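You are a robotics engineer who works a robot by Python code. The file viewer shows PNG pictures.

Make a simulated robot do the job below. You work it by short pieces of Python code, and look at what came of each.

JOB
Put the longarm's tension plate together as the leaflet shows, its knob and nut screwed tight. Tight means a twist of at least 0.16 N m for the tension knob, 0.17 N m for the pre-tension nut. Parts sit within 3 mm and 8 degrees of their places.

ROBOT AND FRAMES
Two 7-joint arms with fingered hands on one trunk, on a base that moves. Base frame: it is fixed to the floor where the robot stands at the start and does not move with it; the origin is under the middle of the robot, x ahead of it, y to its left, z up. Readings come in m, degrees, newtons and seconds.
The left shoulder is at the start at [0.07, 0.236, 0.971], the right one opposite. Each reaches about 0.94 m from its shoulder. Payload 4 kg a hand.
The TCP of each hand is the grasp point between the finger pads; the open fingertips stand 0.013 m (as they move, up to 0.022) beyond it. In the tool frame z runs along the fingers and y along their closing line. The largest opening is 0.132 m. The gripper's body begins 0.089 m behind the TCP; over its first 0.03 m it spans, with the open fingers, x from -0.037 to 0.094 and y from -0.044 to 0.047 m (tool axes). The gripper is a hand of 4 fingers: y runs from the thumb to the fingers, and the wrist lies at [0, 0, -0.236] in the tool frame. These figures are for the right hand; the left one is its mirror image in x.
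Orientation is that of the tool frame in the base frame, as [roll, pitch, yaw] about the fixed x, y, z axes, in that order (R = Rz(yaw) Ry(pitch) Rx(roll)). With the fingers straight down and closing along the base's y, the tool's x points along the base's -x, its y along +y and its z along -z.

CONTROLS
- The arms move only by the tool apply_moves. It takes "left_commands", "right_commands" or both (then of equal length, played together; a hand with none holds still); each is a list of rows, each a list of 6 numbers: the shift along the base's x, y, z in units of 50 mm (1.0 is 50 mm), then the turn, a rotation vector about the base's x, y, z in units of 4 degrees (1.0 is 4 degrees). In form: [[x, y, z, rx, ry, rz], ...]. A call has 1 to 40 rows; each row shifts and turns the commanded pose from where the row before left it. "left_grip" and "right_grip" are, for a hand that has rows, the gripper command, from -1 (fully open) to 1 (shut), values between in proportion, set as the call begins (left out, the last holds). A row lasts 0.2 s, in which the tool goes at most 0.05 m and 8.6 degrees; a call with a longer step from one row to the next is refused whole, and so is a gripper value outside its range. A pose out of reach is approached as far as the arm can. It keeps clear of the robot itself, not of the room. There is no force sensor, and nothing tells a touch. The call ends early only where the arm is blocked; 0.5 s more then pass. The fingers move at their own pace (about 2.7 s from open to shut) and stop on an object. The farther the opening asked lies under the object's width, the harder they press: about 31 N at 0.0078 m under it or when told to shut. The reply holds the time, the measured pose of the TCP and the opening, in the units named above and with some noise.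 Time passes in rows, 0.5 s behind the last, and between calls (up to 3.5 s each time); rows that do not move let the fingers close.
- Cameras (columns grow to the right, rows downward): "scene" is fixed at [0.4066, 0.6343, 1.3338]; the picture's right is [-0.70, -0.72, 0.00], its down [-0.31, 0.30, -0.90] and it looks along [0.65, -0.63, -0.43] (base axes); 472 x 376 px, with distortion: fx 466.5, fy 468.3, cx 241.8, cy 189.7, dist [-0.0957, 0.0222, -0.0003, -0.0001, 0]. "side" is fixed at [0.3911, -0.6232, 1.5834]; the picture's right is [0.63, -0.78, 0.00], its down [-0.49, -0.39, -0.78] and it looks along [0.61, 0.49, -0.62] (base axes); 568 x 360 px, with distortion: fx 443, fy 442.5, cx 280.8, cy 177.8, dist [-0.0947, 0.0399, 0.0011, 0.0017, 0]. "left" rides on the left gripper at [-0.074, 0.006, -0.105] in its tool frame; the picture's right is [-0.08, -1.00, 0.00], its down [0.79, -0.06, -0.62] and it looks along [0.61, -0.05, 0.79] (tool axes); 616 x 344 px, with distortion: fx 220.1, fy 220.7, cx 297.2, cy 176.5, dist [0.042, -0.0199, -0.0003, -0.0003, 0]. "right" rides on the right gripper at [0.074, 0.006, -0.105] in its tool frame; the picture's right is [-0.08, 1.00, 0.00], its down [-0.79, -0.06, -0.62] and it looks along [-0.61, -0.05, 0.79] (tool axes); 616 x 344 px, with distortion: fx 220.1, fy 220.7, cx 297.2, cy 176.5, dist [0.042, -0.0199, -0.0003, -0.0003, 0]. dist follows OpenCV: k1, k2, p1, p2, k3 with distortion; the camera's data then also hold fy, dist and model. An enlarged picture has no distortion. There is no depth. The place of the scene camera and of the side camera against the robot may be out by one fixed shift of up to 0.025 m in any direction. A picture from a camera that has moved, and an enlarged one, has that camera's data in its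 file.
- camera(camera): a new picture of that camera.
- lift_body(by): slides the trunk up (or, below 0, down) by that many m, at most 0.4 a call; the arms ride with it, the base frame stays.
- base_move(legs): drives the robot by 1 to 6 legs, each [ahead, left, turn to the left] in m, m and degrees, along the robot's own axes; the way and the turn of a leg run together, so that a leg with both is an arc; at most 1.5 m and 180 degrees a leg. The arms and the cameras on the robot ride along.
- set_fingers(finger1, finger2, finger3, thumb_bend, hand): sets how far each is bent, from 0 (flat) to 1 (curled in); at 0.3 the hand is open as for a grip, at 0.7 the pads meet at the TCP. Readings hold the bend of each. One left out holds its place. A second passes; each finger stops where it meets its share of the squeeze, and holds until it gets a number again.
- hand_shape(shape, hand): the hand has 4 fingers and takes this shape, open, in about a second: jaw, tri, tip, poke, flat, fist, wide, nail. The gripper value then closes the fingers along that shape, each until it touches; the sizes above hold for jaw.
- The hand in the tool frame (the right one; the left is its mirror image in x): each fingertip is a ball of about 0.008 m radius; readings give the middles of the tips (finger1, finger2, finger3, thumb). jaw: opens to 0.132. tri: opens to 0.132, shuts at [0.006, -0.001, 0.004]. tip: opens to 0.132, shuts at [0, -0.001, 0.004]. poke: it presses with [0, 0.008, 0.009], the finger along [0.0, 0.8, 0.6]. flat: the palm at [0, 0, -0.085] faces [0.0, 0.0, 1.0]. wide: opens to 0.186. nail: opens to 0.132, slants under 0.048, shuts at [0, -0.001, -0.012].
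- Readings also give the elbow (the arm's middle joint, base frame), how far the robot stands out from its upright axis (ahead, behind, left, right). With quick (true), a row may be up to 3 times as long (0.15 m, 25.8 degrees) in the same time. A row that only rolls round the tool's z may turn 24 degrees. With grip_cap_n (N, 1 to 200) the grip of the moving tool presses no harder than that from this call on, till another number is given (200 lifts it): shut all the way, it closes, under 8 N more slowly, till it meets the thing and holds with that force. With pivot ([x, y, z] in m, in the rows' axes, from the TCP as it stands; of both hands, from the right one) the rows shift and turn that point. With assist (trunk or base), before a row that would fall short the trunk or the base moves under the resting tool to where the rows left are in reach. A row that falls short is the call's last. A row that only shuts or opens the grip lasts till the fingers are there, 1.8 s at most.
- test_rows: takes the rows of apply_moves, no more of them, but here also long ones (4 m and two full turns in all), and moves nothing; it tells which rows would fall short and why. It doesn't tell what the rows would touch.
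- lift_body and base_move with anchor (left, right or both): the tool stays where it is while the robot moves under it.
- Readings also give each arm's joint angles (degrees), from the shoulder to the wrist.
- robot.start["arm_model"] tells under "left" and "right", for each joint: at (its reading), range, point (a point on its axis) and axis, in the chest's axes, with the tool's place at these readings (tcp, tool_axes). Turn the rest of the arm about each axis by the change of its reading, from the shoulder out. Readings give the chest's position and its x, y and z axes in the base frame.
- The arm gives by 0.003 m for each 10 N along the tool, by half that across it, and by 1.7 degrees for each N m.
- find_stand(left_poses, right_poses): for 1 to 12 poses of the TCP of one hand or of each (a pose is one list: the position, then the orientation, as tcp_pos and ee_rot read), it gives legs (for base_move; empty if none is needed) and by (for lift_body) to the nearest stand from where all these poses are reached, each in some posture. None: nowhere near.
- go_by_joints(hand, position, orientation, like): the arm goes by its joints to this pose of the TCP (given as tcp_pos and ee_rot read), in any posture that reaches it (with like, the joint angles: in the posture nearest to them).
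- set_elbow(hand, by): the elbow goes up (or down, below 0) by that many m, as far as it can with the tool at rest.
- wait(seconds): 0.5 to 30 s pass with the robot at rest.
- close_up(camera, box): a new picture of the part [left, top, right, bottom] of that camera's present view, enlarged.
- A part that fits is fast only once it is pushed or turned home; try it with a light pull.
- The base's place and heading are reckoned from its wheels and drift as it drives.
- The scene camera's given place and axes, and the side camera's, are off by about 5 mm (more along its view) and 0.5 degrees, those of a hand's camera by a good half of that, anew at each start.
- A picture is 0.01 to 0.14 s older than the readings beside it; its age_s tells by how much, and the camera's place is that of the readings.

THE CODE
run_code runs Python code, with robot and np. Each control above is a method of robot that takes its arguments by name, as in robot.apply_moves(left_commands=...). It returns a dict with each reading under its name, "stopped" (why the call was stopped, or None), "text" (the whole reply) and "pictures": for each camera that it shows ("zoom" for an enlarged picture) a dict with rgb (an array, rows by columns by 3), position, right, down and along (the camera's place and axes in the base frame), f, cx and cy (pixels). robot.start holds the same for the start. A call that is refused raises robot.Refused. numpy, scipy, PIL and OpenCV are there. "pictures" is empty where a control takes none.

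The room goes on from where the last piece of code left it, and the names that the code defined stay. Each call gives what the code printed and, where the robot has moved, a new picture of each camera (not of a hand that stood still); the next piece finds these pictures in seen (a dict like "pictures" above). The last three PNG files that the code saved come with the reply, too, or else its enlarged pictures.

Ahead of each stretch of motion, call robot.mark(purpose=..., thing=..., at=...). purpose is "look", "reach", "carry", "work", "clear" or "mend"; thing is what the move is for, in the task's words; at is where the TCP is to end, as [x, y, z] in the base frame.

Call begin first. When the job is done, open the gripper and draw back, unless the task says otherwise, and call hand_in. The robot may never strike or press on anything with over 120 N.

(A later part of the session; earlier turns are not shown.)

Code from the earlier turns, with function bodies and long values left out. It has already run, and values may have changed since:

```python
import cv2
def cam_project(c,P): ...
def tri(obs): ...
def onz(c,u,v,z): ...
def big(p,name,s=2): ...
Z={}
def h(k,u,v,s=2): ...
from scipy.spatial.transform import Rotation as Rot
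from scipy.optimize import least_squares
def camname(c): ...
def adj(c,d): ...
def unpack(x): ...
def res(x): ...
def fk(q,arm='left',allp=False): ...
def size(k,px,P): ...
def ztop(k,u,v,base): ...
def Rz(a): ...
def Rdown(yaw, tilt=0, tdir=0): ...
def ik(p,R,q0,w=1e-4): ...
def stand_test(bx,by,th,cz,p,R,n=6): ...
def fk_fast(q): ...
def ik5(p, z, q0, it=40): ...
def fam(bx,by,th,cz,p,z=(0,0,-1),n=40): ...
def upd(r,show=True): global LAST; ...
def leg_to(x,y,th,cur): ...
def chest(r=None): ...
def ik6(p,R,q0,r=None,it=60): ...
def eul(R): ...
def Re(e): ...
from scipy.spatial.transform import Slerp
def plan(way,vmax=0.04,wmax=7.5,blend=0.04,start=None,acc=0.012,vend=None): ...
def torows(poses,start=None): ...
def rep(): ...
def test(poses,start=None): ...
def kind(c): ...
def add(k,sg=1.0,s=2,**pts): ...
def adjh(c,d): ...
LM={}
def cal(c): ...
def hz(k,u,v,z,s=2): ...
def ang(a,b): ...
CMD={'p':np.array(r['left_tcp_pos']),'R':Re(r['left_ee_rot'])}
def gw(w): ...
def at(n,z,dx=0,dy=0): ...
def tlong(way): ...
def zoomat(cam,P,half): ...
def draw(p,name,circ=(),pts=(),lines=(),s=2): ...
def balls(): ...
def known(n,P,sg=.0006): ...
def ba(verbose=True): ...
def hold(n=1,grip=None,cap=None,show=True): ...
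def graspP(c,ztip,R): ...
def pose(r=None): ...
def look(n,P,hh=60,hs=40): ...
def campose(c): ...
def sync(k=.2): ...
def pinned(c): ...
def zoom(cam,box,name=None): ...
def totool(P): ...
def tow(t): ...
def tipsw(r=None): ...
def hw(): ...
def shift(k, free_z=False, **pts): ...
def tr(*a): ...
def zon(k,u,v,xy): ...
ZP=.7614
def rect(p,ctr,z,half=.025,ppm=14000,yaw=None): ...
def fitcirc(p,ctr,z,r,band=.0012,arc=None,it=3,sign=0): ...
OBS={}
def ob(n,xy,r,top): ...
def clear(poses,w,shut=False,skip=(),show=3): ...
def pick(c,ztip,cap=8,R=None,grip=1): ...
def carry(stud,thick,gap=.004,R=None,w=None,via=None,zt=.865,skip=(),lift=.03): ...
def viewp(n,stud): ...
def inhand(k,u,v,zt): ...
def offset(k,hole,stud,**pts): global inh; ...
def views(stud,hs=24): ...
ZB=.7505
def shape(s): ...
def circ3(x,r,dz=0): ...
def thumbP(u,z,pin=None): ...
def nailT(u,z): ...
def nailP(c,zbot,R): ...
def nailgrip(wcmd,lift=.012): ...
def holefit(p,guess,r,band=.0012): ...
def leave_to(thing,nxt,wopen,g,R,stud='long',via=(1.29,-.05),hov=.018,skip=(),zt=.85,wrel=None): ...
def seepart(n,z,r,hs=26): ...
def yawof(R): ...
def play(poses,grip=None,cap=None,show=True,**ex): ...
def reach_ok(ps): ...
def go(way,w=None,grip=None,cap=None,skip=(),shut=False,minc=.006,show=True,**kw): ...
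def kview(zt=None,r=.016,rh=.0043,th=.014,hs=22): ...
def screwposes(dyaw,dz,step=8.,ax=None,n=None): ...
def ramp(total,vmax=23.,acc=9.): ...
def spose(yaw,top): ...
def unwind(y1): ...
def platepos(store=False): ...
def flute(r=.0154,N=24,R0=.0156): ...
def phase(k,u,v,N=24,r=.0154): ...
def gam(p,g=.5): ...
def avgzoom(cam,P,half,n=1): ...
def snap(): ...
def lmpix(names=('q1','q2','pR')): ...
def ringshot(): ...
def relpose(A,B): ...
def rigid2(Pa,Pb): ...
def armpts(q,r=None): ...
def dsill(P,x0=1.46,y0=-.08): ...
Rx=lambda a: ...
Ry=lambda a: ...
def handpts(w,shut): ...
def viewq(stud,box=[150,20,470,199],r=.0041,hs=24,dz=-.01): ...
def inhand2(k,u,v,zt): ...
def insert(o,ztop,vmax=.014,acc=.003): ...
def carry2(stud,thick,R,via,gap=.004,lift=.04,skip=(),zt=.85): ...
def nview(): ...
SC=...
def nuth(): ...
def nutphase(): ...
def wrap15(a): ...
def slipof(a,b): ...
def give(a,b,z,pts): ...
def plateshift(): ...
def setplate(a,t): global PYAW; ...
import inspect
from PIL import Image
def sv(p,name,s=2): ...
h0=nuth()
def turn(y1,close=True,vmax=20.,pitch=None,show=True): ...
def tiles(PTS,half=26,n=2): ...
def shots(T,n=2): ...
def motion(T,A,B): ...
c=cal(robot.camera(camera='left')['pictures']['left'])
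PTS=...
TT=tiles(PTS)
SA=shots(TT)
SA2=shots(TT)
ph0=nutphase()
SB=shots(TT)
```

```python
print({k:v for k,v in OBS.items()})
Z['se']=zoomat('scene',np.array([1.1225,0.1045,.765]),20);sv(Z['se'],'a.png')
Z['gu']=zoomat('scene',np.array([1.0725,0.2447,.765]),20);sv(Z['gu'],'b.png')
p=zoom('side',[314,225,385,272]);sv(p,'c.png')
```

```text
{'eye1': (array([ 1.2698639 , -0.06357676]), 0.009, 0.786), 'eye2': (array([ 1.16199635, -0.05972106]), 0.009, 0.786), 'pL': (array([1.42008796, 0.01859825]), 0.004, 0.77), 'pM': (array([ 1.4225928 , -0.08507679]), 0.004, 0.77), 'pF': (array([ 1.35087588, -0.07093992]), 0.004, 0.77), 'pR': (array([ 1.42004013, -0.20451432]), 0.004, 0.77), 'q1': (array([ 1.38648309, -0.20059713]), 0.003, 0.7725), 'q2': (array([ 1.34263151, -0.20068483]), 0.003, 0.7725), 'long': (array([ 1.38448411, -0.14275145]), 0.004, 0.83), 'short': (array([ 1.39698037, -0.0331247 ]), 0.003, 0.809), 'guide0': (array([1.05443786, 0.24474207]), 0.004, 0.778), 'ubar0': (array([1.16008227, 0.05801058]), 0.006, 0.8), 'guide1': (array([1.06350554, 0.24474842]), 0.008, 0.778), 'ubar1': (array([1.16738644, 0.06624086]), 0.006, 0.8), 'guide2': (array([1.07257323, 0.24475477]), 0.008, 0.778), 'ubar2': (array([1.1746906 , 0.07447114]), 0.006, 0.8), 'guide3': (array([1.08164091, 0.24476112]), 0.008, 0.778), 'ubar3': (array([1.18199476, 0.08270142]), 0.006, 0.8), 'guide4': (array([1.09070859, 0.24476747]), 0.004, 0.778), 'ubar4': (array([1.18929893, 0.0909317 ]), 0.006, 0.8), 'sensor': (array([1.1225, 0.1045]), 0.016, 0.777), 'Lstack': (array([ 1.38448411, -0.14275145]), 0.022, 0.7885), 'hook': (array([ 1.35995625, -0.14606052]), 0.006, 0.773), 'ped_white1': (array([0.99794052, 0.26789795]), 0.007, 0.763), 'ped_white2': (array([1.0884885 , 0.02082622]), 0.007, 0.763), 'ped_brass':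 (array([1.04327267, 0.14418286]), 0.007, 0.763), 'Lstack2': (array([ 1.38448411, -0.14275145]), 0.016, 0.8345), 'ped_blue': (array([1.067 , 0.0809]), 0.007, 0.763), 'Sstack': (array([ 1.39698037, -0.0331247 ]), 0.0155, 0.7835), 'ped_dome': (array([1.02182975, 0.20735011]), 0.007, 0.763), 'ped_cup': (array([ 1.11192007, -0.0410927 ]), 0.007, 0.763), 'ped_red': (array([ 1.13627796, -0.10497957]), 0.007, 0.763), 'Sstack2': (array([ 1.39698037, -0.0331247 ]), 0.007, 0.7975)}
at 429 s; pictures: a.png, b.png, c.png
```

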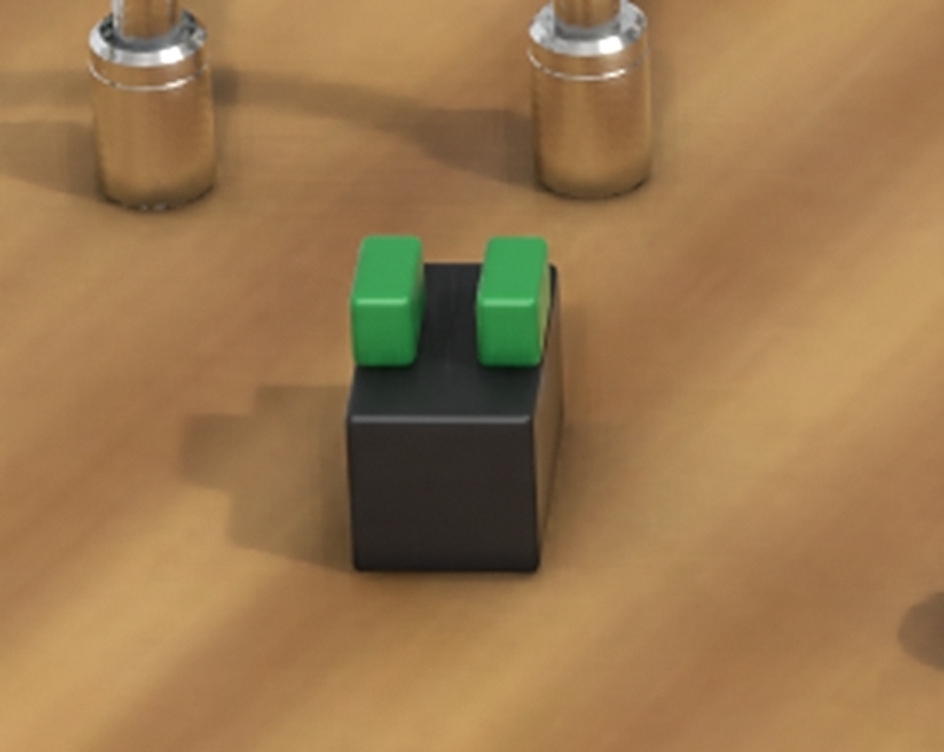

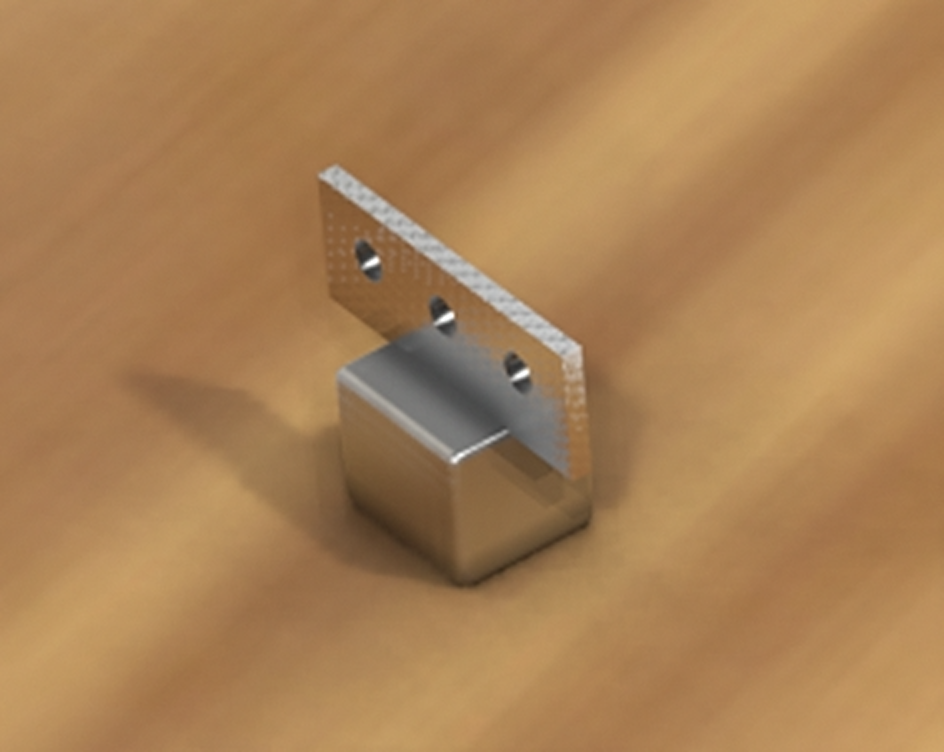

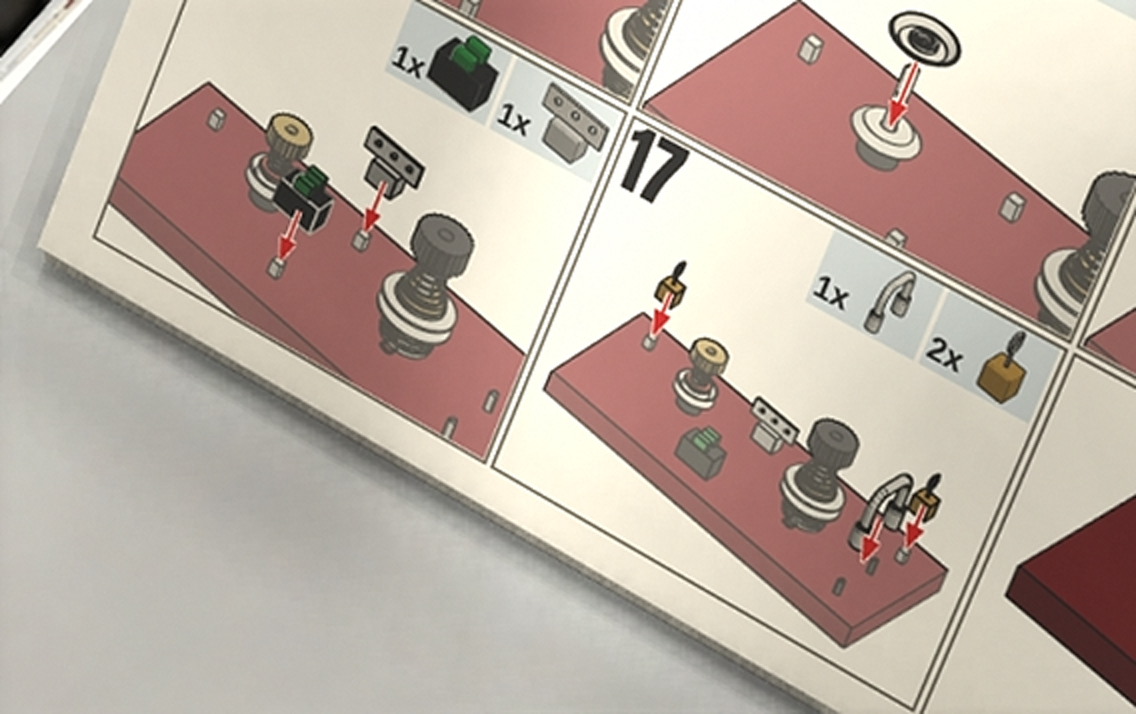

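```python
def proj2(k,P): return (cam_project(cal(Z[k]),np.array(P))+.5)*2-.5
def boxfit(k,obs,x0,z0=ZB,fix=None):
    # obs: (sx,sy,top,u,v); x=[cx,cy,yaw,L,W,H]
    def pts(x): return np.array([np.array([x[0],x[1],z0])+Rz(x[2])@np.array([o[0]*x[3]/2,o[1]*x[4]/2,o[2]*x[5]]) for o in obs])
    uv=np.array([o[3:] for o in obs],float)
    def f(x): return np.r_[(proj2(k,pts(x))-uv).ravel(),[(x[i]-v)*1e5 for i,v in (fix or {}).items()]]
    s=least_squares(f,x0,x_scale=[.001,.001,1,.001,.001,.001]);print(s.x.round(4),'res',s.fun.round(1));return s.x
# sensor: +x local points away from the camera, +y to the picture's left
xs=boxfit('se',[(-1,1,0,354,571),(-1,-1,0,540,572),(-1,1,1,346,417),(-1,-1,1,533,417),(1,-1,1,558,264),(1,-1,0,565,418)],[1.1225,.1045,-45,.027,.018,.016])
xt=boxfit('se',[(-1,1,0,354,366),(-1,-1,0,542,366),(-1,1,1,350,299),(-1,-1,1,541,300),(1,-1,1,548,237),(1,1,1,362,236)],[1.1225,.1045,-45,.012,.018,.007],z0=ZB+xs[5])
xg=boxfit('gu',[(1,1,1,336,373),(-1,1,1,455,461),(-1,1,0,467,589),(1,1,0,348,497),(-1,-1,0,593,523)],[1.0725,.2447,0,.018,.014,.012])
xb=boxfit('gu',[(1,1,1,318,176),(1,-1,1,335,165),(-1,1,1,567,358),(-1,-1,1,582,348),(1,1,0,330,297),(-1,1,0,572,482)],[1.0725,.2447,0,.036,.002,.012],z0=ZB+xg[5])
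Z['ub']=zoomat('scene',np.array([1.1747,0.0745,.775]),24);sv(Z['ub'],'a.png')
Z['e1']=zoomat('scene',LM['eye1']-[0,0,.012],16);sv(Z['e1'],'b.png')
Z['e2']=zoomat('scene',LM['eye2']-[0,0,.012],16);sv(Z['e2'],'c.png')
```

```text
[  1.1252   0.1049 -44.0823   0.027    0.0177   0.0174] res [ 0.2  0.4  0.1  0.3 -0.2 -0.8  0.1  0.1  0.1  0.7 -0.3 -0.7]
[  1.126    0.1043 -43.617    0.0112   0.0179   0.0074] res [-0.1 -0.1  0.5  0.   0.4  0.4 -1.5 -0.5  1.  -0.4 -0.3  0.5]
[1.0737 0.2453 0.8645 0.0175 0.013  0.0133] res [-0.2 -1.2 -0.   1.2  0.1  0.1  0.5  0.7 -0.4 -0.8]
[1.0736 0.2451 0.7848 0.0361 0.0019 0.0128] res [-0.5 -1.   0.6  1.  -3.1 -0.2  0.1  0.4 -0.2 -0.   3.  -0.2]
at 429 s; pictures: a.png, b.png, c.png
```

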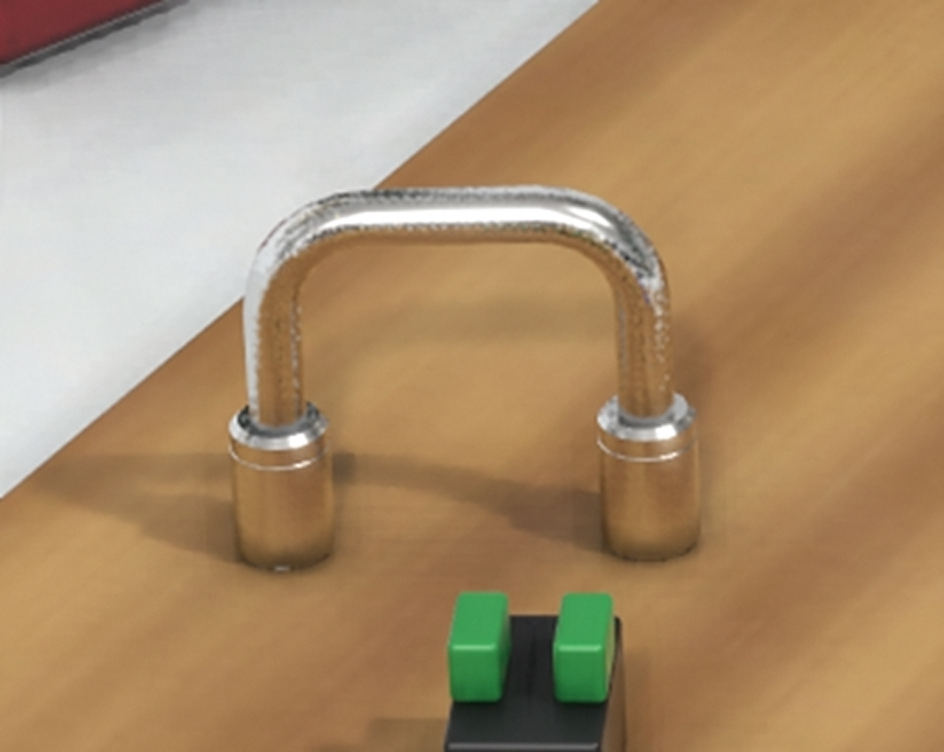

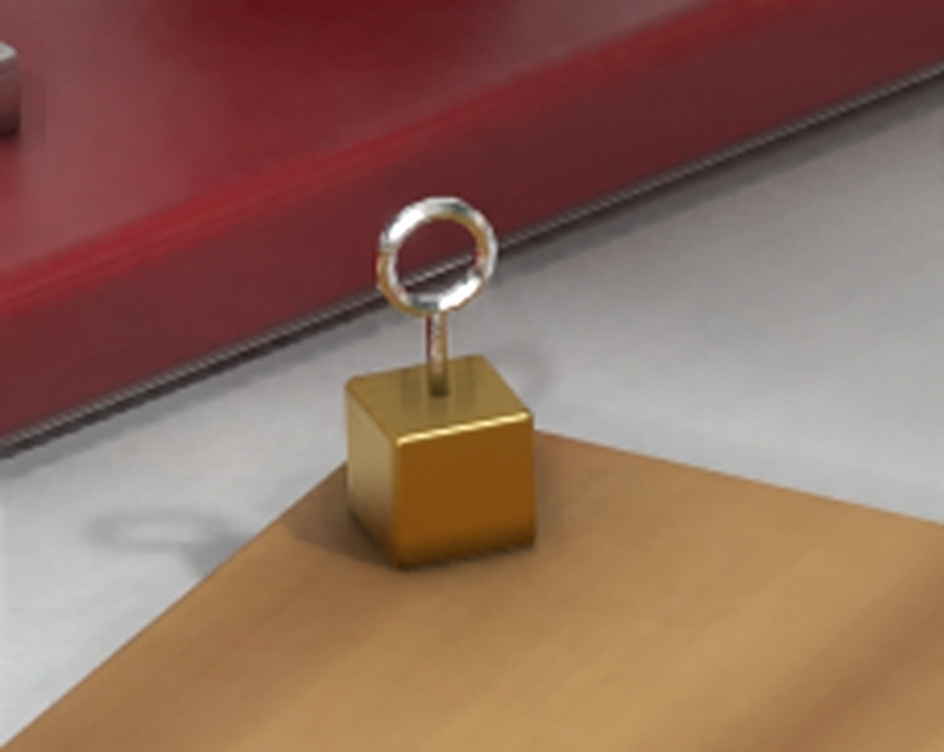

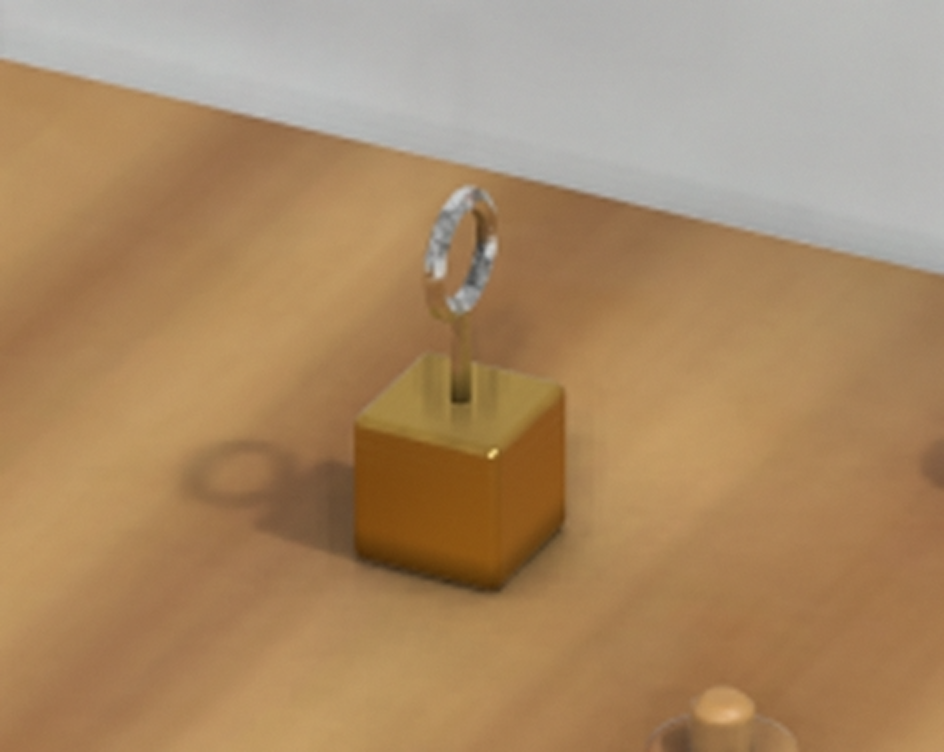

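```python
# local x = direction of the ring's plane
xe1=boxfit('e1',[(-1,1,1,534,411),(1,1,1,397,443),(1,-1,1,344,381),(-1,-1,1,484,353),(1,1,0,399,570),(-1,1,0,538,546),(1,-1,0,348,503)],[1.27,-.064,60,.013,.013,.013])
xe2=boxfit('e2',[(-1,1,1,354,418),(-1,-1,1,494,456),(1,-1,1,567,383),(1,1,1,428,351),(-1,1,0,355,556),(-1,-1,0,495,593),(1,-1,0,567,519)],[1.162,-.06,-60,.013,.013,.013])
f1=hz('ub',286,546,ZB);f2=hz('ub',652,536,ZB);print(f1,f2,np.linalg.norm(f1-f2),ang(f2,f1))
um=(f1+f2)/2
print('bar axis',zon('ub',455,214,um),'foot top',zon('ub',279,422,f1),zon('ub',646,412,f2),'dia bar',np.linalg.norm(zon('ub',455,186,um)-zon('ub',455,242,um)),'foot',np.linalg.norm(hz('ub',235,546,ZB)-hz('ub',337,546,ZB)))
print('ring',zon('e1',437,257,xe1[:2]),zon('e1',437,197,xe1[:2]))
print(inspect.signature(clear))
```

```text
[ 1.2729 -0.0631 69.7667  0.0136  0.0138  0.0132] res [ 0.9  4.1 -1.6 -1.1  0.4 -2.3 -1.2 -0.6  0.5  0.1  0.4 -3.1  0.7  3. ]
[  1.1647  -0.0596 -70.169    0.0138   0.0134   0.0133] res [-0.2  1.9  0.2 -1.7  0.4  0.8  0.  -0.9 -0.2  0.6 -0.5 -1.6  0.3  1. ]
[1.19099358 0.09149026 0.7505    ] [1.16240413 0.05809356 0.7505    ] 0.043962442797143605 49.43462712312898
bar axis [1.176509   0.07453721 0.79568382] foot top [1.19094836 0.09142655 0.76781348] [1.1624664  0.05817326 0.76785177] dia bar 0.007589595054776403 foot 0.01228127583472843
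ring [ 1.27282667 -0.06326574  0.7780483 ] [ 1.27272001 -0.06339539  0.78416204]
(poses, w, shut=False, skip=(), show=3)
at 429 s; pictures: none, as the robot has not moved
```

```python
ob('Sstack2',LM['short'],.0125,.81)
LM['sensor']=np.array([1.1245,.1047,ZB]);R=Rdown(-44)
p0=CMD['p'].copy();R0=CMD['R'].copy()
robot.mark(purpose='reach',thing='sensor',at=[1.1245,.1047,.7685])
go([(p0+[0,0,.045],R0),(np.array([1.15,.09,.85]),R),(at('sensor',.815),R),(at('sensor',.795),R)],w=.036,skip=('Sstack2','short','Sstack'),blend=.03)
a,b=look('w',at('sensor',.765),60,24);draw(a,'a.png',balls());draw(b,'b.png',balls())
```

```text
rows 13 clear [('sensor', 7.4, 'th'), ('ubar4', 17.0, 'f'), ('ubar3', 18.8, 'f')]
t 432.6 tcp [1.1238 0.1042 0.7925] err mm [-0.7 -0.5 -2.5] rot err [-0.1 -0.1 -0.2] w 0.0373 q [-47.0, 132.0, -99.0, 105.0, 59.0, 20.0, -156.0] elbow [ 1.11 -0.16  1.23] chest z 1.0816
  tips [[-0.0229, 0.0271, 0.0051], [0.0, 0.0262, 0.0049], [0.0228, 0.0263, 0.005], [0.0006, -0.0278, 0.0038]]
at 433 s; pictures: scene, left, side, a.png, b.png
```

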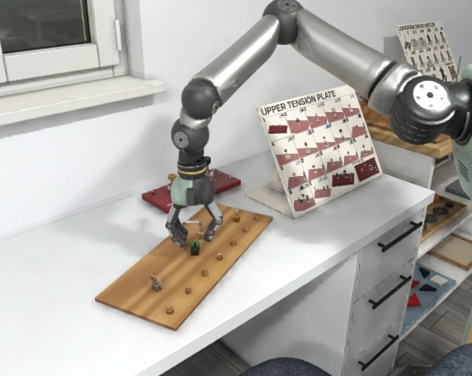

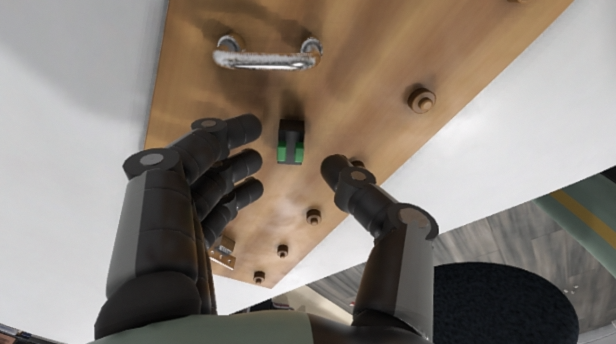

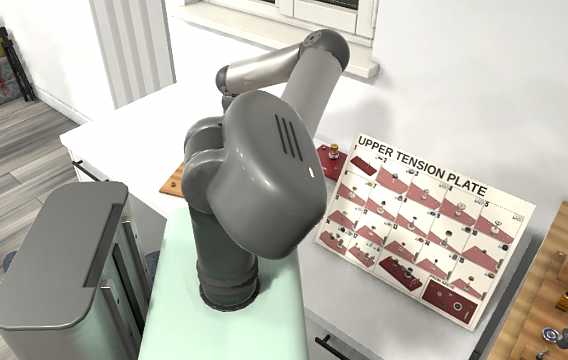

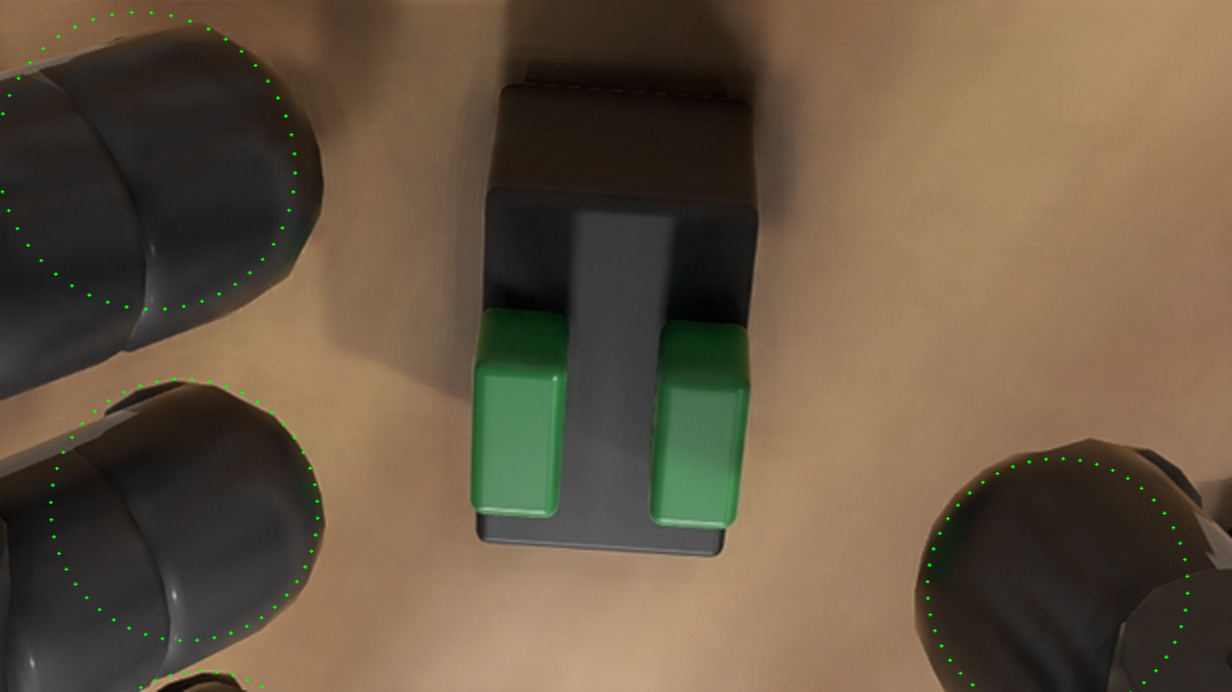

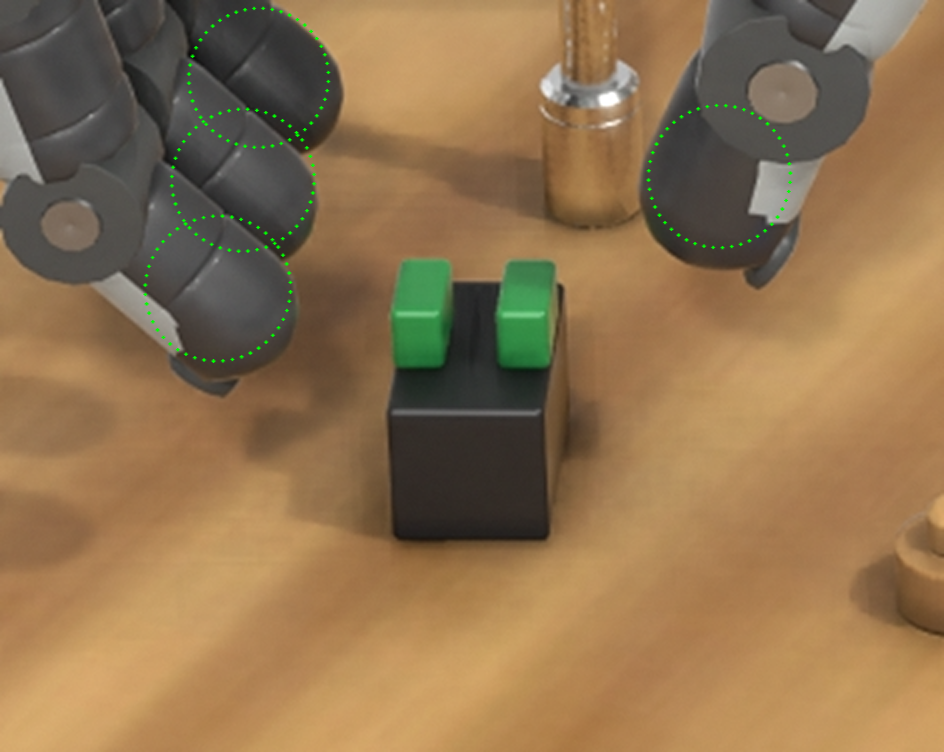

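```python
def mfit(obs,p0,R0,sp=(1,1,1),sr=(90,90,90),dims=None,sd=.0003,off=None):
    """obs: (key, local point in units of dims or fn, u, v). returns position of the base centre, rotation, dims"""
    d0=np.array(dims);n=len(d0);off=off or {}
    def un(x): return p0+x[:3]*1e-3,Rot.from_rotvec(np.radians(x[3:6])).as_matrix()@R0,d0+x[6:]*1e-3
    def f(x):
        p,R,d=un(x);r=[(proj2(k,p+R@np.array(fn(d))+off.get(k,0))[0]-[u,v])/1.2 for k,fn,u,v in obs]
        return np.r_[np.concatenate(r),x[:3]*1e-3/np.array(sp),x[3:6]/np.array(sr),x[6:]*1e-3/sd]
    s=least_squares(f,np.zeros(6+n),loss='soft_l1');p,R,d=un(s.x);sg=np.sqrt(np.diag(np.linalg.inv(s.jac.T@s.jac)))
    print('pos',p.round(4),'yaw',round(np.degrees(np.arctan2(R[1,0],R[0,0])),1),'up-axis lean xy',np.degrees(R[:2,2]).round(1),'dims',(d*1e3).round(1),'sig',sg[:6].round(2),'rms',np.sqrt(np.mean(s.fun[:2*len(obs)]**2)).round(2));return p,R,d
def B(sx,sy,t): return lambda d:(sx*d[0]/2,sy*d[1]/2,t*d[2])
def T(sx,sy,t=1): return lambda d:(sx*d[3]/2,sy*d[4]/2,d[2]+t*d[5])
DS=[.027,.0177,.0174,.0112,.0179,.0074]
oh=[('wh',B(1,1,1),486,188),('wh',B(1,-1,1),759,205),('wh',B(1,1,0),502,84),('wh',B(1,-1,0),751,99),('wh',B(-1,1,1),477,543),('wh',B(-1,-1,1),723,558),('wh',T(1,1),473,366),('wh',T(1,-1),750,383),('wh',T(-1,1),470,514),('wh',T(-1,-1),737,530)]
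os_=[('ws',B(-1,1,0),394,539),('ws',B(-1,-1,0),550,539),('ws',B(-1,1,1),388,411),('ws',B(-1,-1,1),544,411),('ws',B(1,-1,1),565,283),('ws',T(-1,1),391,313),('ws',T(-1,-1),551,313),('ws',T(1,1),401,260),('ws',T(1,-1),556,261)]
pS,RS,dS=mfit(oh,LM['sensor'],Rz(-44),sr=(.1,.1,90),dims=DS,sd=.0001)
pS,RS,dS=mfit(os_,LM['sensor'],Rz(-44),sp=(1,1,.0001),sr=(.1,.1,90),dims=DS,sd=.0001)
pS,RS,dS=mfit(oh+os_,LM['sensor'],Rz(-44),sr=(.1,.1,90),dims=DS)
print(totool(pS))
```

```text
pos [1.1254 0.1046 0.7557] yaw -43.4 up-axis lean xy [ 0. -0.] dims [27.1 17.6 17.4 11.2 17.7  8. ] sig [0.32 0.3  0.77 0.1  0.1  0.14] rms 1.76
pos [1.1253 0.1048 0.7505] yaw -43.9 up-axis lean xy [-0. -0.] dims [27.  17.7 17.4 11.2 17.9  7.8] sig [0.18 0.14 0.1  0.1  0.1  0.28] rms 0.7
pos [1.1237 0.1061 0.7522] yaw -43.4 up-axis lean xy [-0. -0.] dims [28.3 17.9 16.8 11.3 18.1  8.2] sig [0.06 0.06 0.15 0.09 0.1  0.15] rms 1.51
[0.00151382 0.00045888 0.04281553]
at 433 s; pictures: none, as the robot has not moved
```

```python
R=Rdown(-43.5);g=np.array([1.1240,.1058,.7705])-R@np.array([.0004,.0003,0])
ps=plan([(g,R)],acc=.006,vmax=.015);assert reach_ok(ps);play(ps,show=False)
hold(1,grip=gw(.0098),cap=14)
a,b=look('w',at('sensor',.765),60,24);draw(a,'a.png',balls());draw(b,'b.png',balls())
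```

```text
t 435.3 tcp [1.1235 0.105  0.7688] err mm [-0.6 -0.3 -1.7] rot err [-0.3  0.1 -0.3] w 0.0143 q [-48.0, 130.0, -96.0, 104.0, 56.0, 18.0, -156.0] elbow [ 1.11 -0.15  1.22] chest z 1.0816
  tips [[-0.0239, 0.0097, 0.0025], [-0.0006, 0.0177, 0.0061], [0.0231, 0.0076, 0.0038], [0.0005, -0.0123, 0.0017]]
at 435 s; pictures: scene, left, side, a.png, b.png
```

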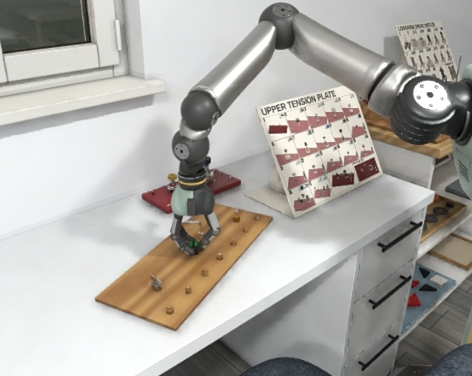

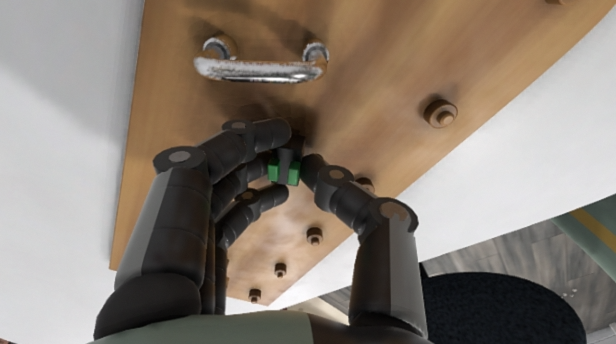

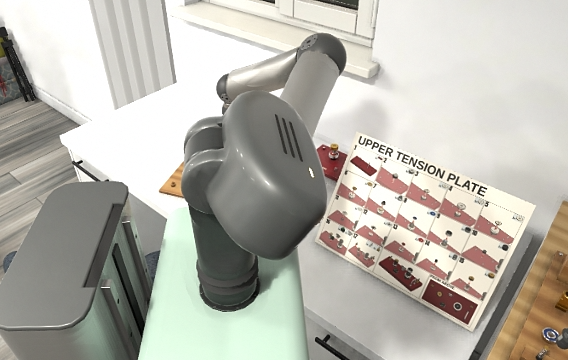

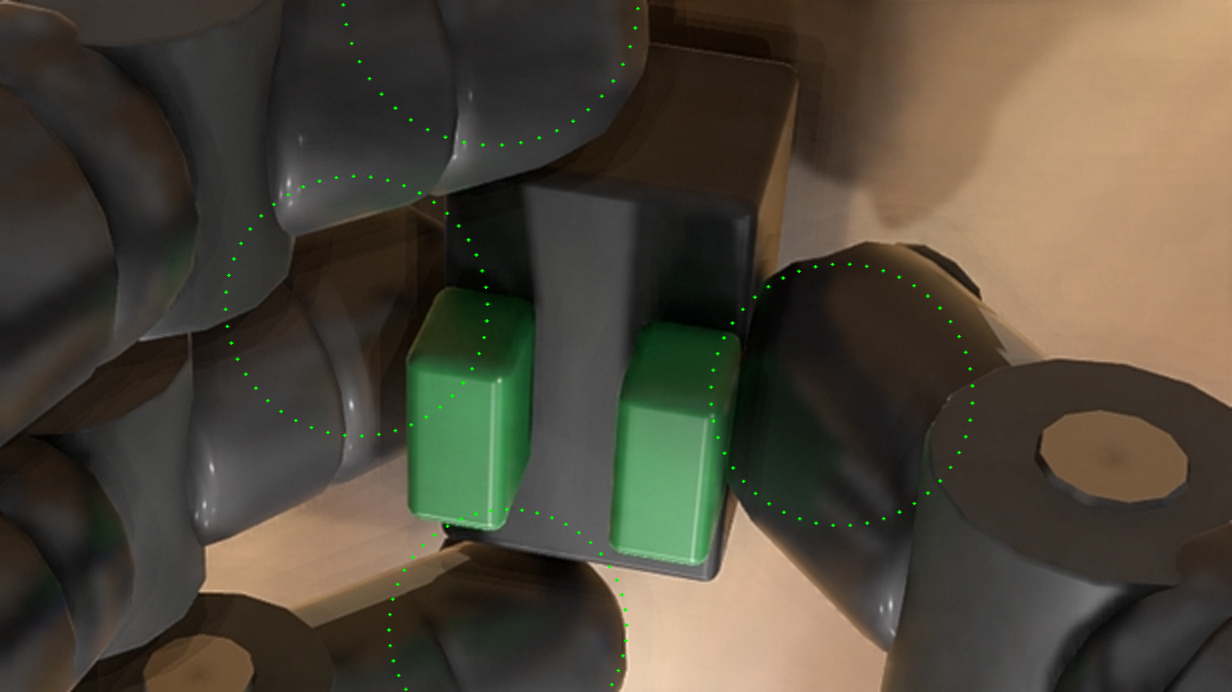

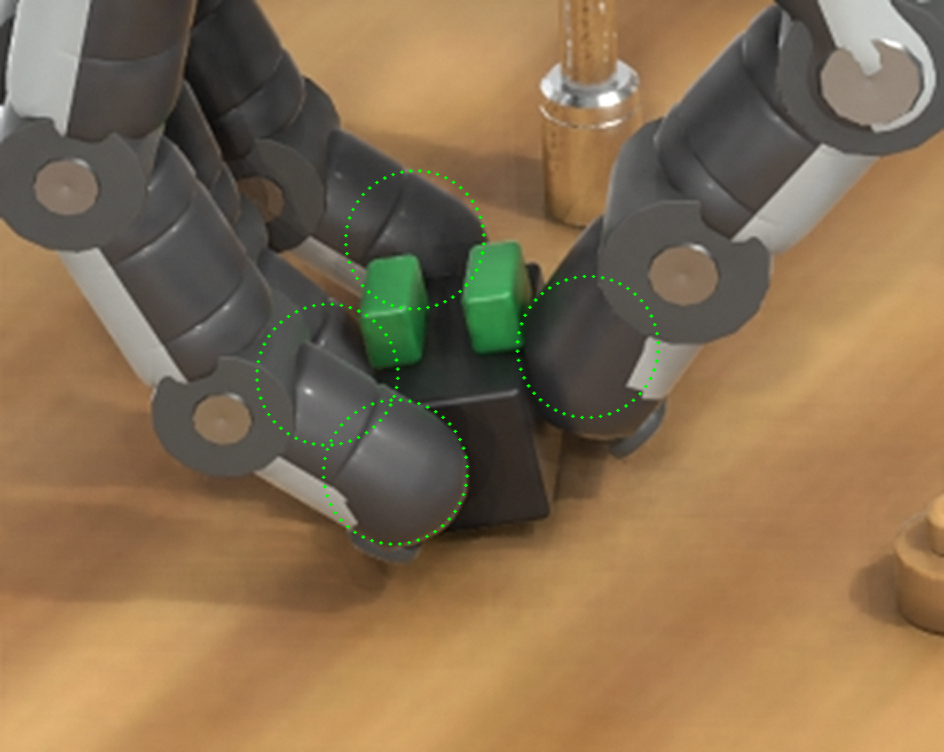

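```python
oh=[('wh',B(1,-1,1),757,212),('wh',B(1,-1,0),799,66),('wh',B(-1,1,1),441,537),('wh',B(-1,-1,1),716,582),('wh',T(1,1),405,362),('wh',T(1,-1),720,415),('wh',T(-1,1),408,517),('wh',T(-1,-1),707,566)]
os_=[('ws',B(-1,-1,0),550,518),('ws',B(-1,-1,1),518,389),('ws',B(1,-1,1),540,265),('ws',T(-1,1),361,317),('ws',T(-1,-1),515,296),('ws',T(1,1),366,261),('ws',T(1,-1),520,240)]
p1,R1,d1=mfit(oh+os_,pS,RS,dims=dS,sd=.0001)
def setin(p,R):
    global INP,INR
    INP=totool(p);INR=CMD['R'].T@R;print('in hand',INP.round(4),'axes',INR.round(3).tolist())
def handfor(p,Rp):
    R=Rp@INR.T;return np.array(p)-R@INP,R
setin(p1,R1)
def boxlines(p,R,L,W,z0,z1):
    c=lambda a,b,z:p+R@np.array([a*L/2,b*W/2,z]);q=[(1,1),(1,-1),(-1,-1),(-1,1)];ls=[]
    for i in range(4):
        a,b=q[i],q[(i+1)%4];ls+=[(c(*a,z0),c(*b,z0)),(c(*a,z1),c(*b,z1)),(c(*a,z0),c(*a,z1))]
    return ls
def senslines(p,R,d): return boxlines(p,R,d[0],d[1],0,d[2])+boxlines(p,R,d[3],d[4],d[2]+d[5],d[2]+d[5])
draw(Z['wh'],'a.png',lines=senslines(p1,R1,d1));draw(Z['ws'],'b.png',lines=senslines(p1,R1,d1))
pt,Rt=handfor(at('pF',ZP),Rz(90));print(pt,Rt.round(2))
print(clear([(pt+[0,0,z],Rt) for z in (0,.01,.02,.04)],.018,True,('pF','sensor')),clear([(pt+[0,0,z],Rt) for z in (0,.01,.02,.04)],.034,False,('pF','sensor')))
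```

```text
pos [1.1245 0.1054 0.7533] yaw -43.4 up-axis lean xy [5.2 7.7] dims [28.3 18.  16.9 11.4 18.1  8.1] sig [0.12 0.1  0.12 0.25 0.28 0.15] rms 2.14
in hand [-0.0002  0.0004  0.0172] axes [[-1.0, -0.003, 0.026], [0.002, 0.987, 0.161], [-0.027, 0.161, -0.987]]
[ 1.35404127 -0.07070682  0.77833482] [[ 0.   -0.99 -0.16]
 [-1.    0.   -0.03]
 [ 0.03  0.16 -0.99]]
[('Sstack2', 10.9, 'th'), ('Sstack', 11.6, 'th'), ('short', 20.4, 'th')] [('Sstack', 10.5, 'th'), ('Sstack2', 11.3, 'th'), ('short', 20.8, 'th')]
at 435 s; pictures: a.png, b.png
```

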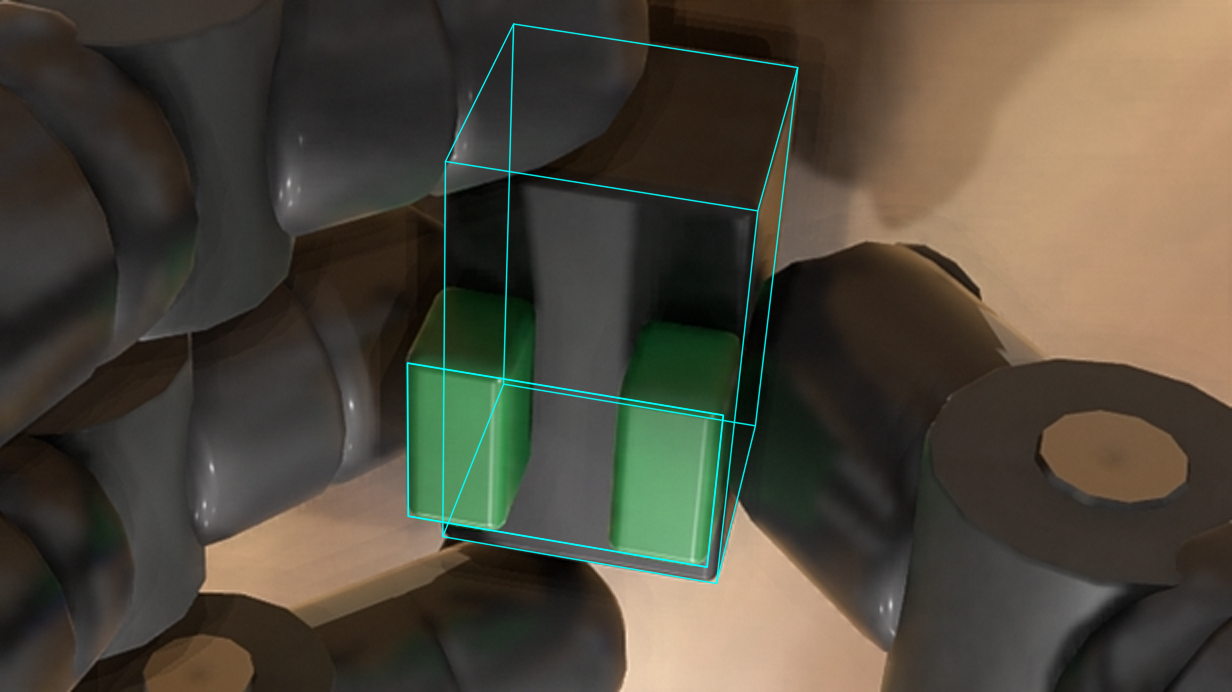

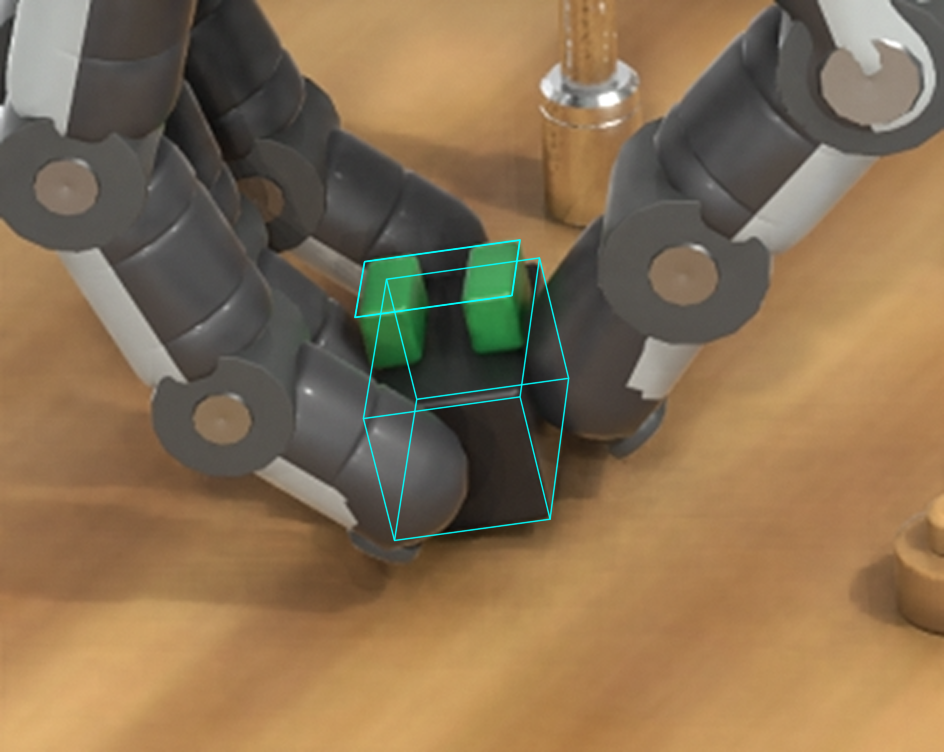

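```python
def mfit(obs,p0,R0,sp=(1,1,1),sr=(90,90,90),dims=None,sd=.0003,free=(),so=.003,off=None):
    d0=np.array(dims);n=len(d0);off=off or {};sd=np.ones(n)*sd
    def un(x): return p0+x[:3]*1e-3,Rot.from_rotvec(np.radians(x[3:6])).as_matrix()@R0,d0+x[6:6+n]*1e-3,{k:x[6+n+3*i:9+n+3*i]*1e-3 for i,k in enumerate(free)}
    def f(x):
        p,R,d,o=un(x);r=[(proj2(k,p+R@np.array(fn(d))+off.get(k,0)+o.get(k,0))[0]-[u,v])/1.2 for k,fn,u,v in obs]
        return np.r_[np.concatenate(r),x[:3]*1e-3/np.array(sp),x[3:6]/np.array(sr),x[6:6+n]*1e-3/sd,x[6+n:]*1e-3/so]
    s=least_squares(f,np.zeros(6+n+3*len(free)),loss='soft_l1',f_scale=2);p,R,d,o=un(s.x);sg=np.sqrt(np.diag(np.linalg.inv(s.jac.T@s.jac)))
    print('pos',p.round(4),'yaw',round(np.degrees(np.arctan2(R[1,0],R[0,0])),1),'lean xy',np.degrees(R[:2,2]).round(1),'dims',(d*1e3).round(1),'sig',sg[:6].round(2),'rms',np.sqrt(np.mean(s.fun[:2*len(obs)]**2)).round(2),{k:(v*1e3).round(1) for k,v in o.items()});return p,R,d
p1,R1,d1=mfit(oh+os_,pS,RS,dims=[.027,.0177,.017,.0112,.0177,.0078],sd=.0005,free=('ws',),so=.001,off={'ws':np.array([-.0006,-.0004,-.002])})
setin(p1,R1)
del OBS['sensor']
pt,Rt=handfor(at('pF',LM['pF'][2]+.022),Rz(90))
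robot.mark(purpose='carry',thing='sensor',at=handfor(at('pF',ZP),Rz(90))[0].round(4).tolist())
p0=CMD['p'].copy();sl=Slerp([0,1],Rot.from_matrix([CMD['R'],Rt]))
go([(p0+[.002,0,.07],sl(.12).as_matrix()),(np.array([1.22,.04,.858]),sl(.5).as_matrix()),(pt+[-.012,0,.03],sl(.95).as_matrix()),(pt,Rt)],shut=True,w=.018,skip=('pF',),blend=.04,wmax=8.2)
def pview(peg,hh=75,hs=24):
    P=tow(INP);Z['ph']=zoomat('left',(P+LM[peg])/2+[0,0,.006],hh);Z['ps']=zoomat('scene',(P+LM[peg])/2+[0,0,.006],hs)
pview('pF');Rw=CMD['R']@INR
draw(Z['ph'],'a.png',pts=[LM['pF']]);draw(Z['ps'],'b.png',pts=[LM['pF']])
```

```text
pos [1.1257 0.1043 0.7555] yaw -43.4 lean xy [5.8 7.1] dims [27.1 17.6 17.3 11.1 17.7  8. ] sig [0.26 0.25 0.53 0.24 0.25 0.13] rms 1.26 {'ws': array([-0.1,  0.9, -1.3])}
in hand [-0.0019  0.0004  0.015 ] axes [[-1.0, 0.0, 0.012], [0.002, 0.987, 0.16], [-0.011, 0.16, -0.987]]
rows 20 clear [('Sstack2', 17.1, 'th'), ('ubar4', 17.9, 'f'), ('ubar3', 19.3, 'f')]
t 439.9 tcp [ 1.3533 -0.0731  0.8034] err mm [-0.3 -0.5 -3. ] rot err [-0.2 -0.  -0.3] w 0.0127 q [-39.0, 134.0, -53.0, 72.0, 14.0, 59.0, -6.0] elbow [ 1.11 -0.16  1.24] chest z 1.0807
  tips [[-0.0233, 0.0137, 0.0049], [0.0005, 0.0156, 0.0058], [0.022, 0.0109, 0.0039], [-0.0005, -0.0163, 0.0039]]
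at 440 s; pictures: scene, left, side, a.png, b.png
```

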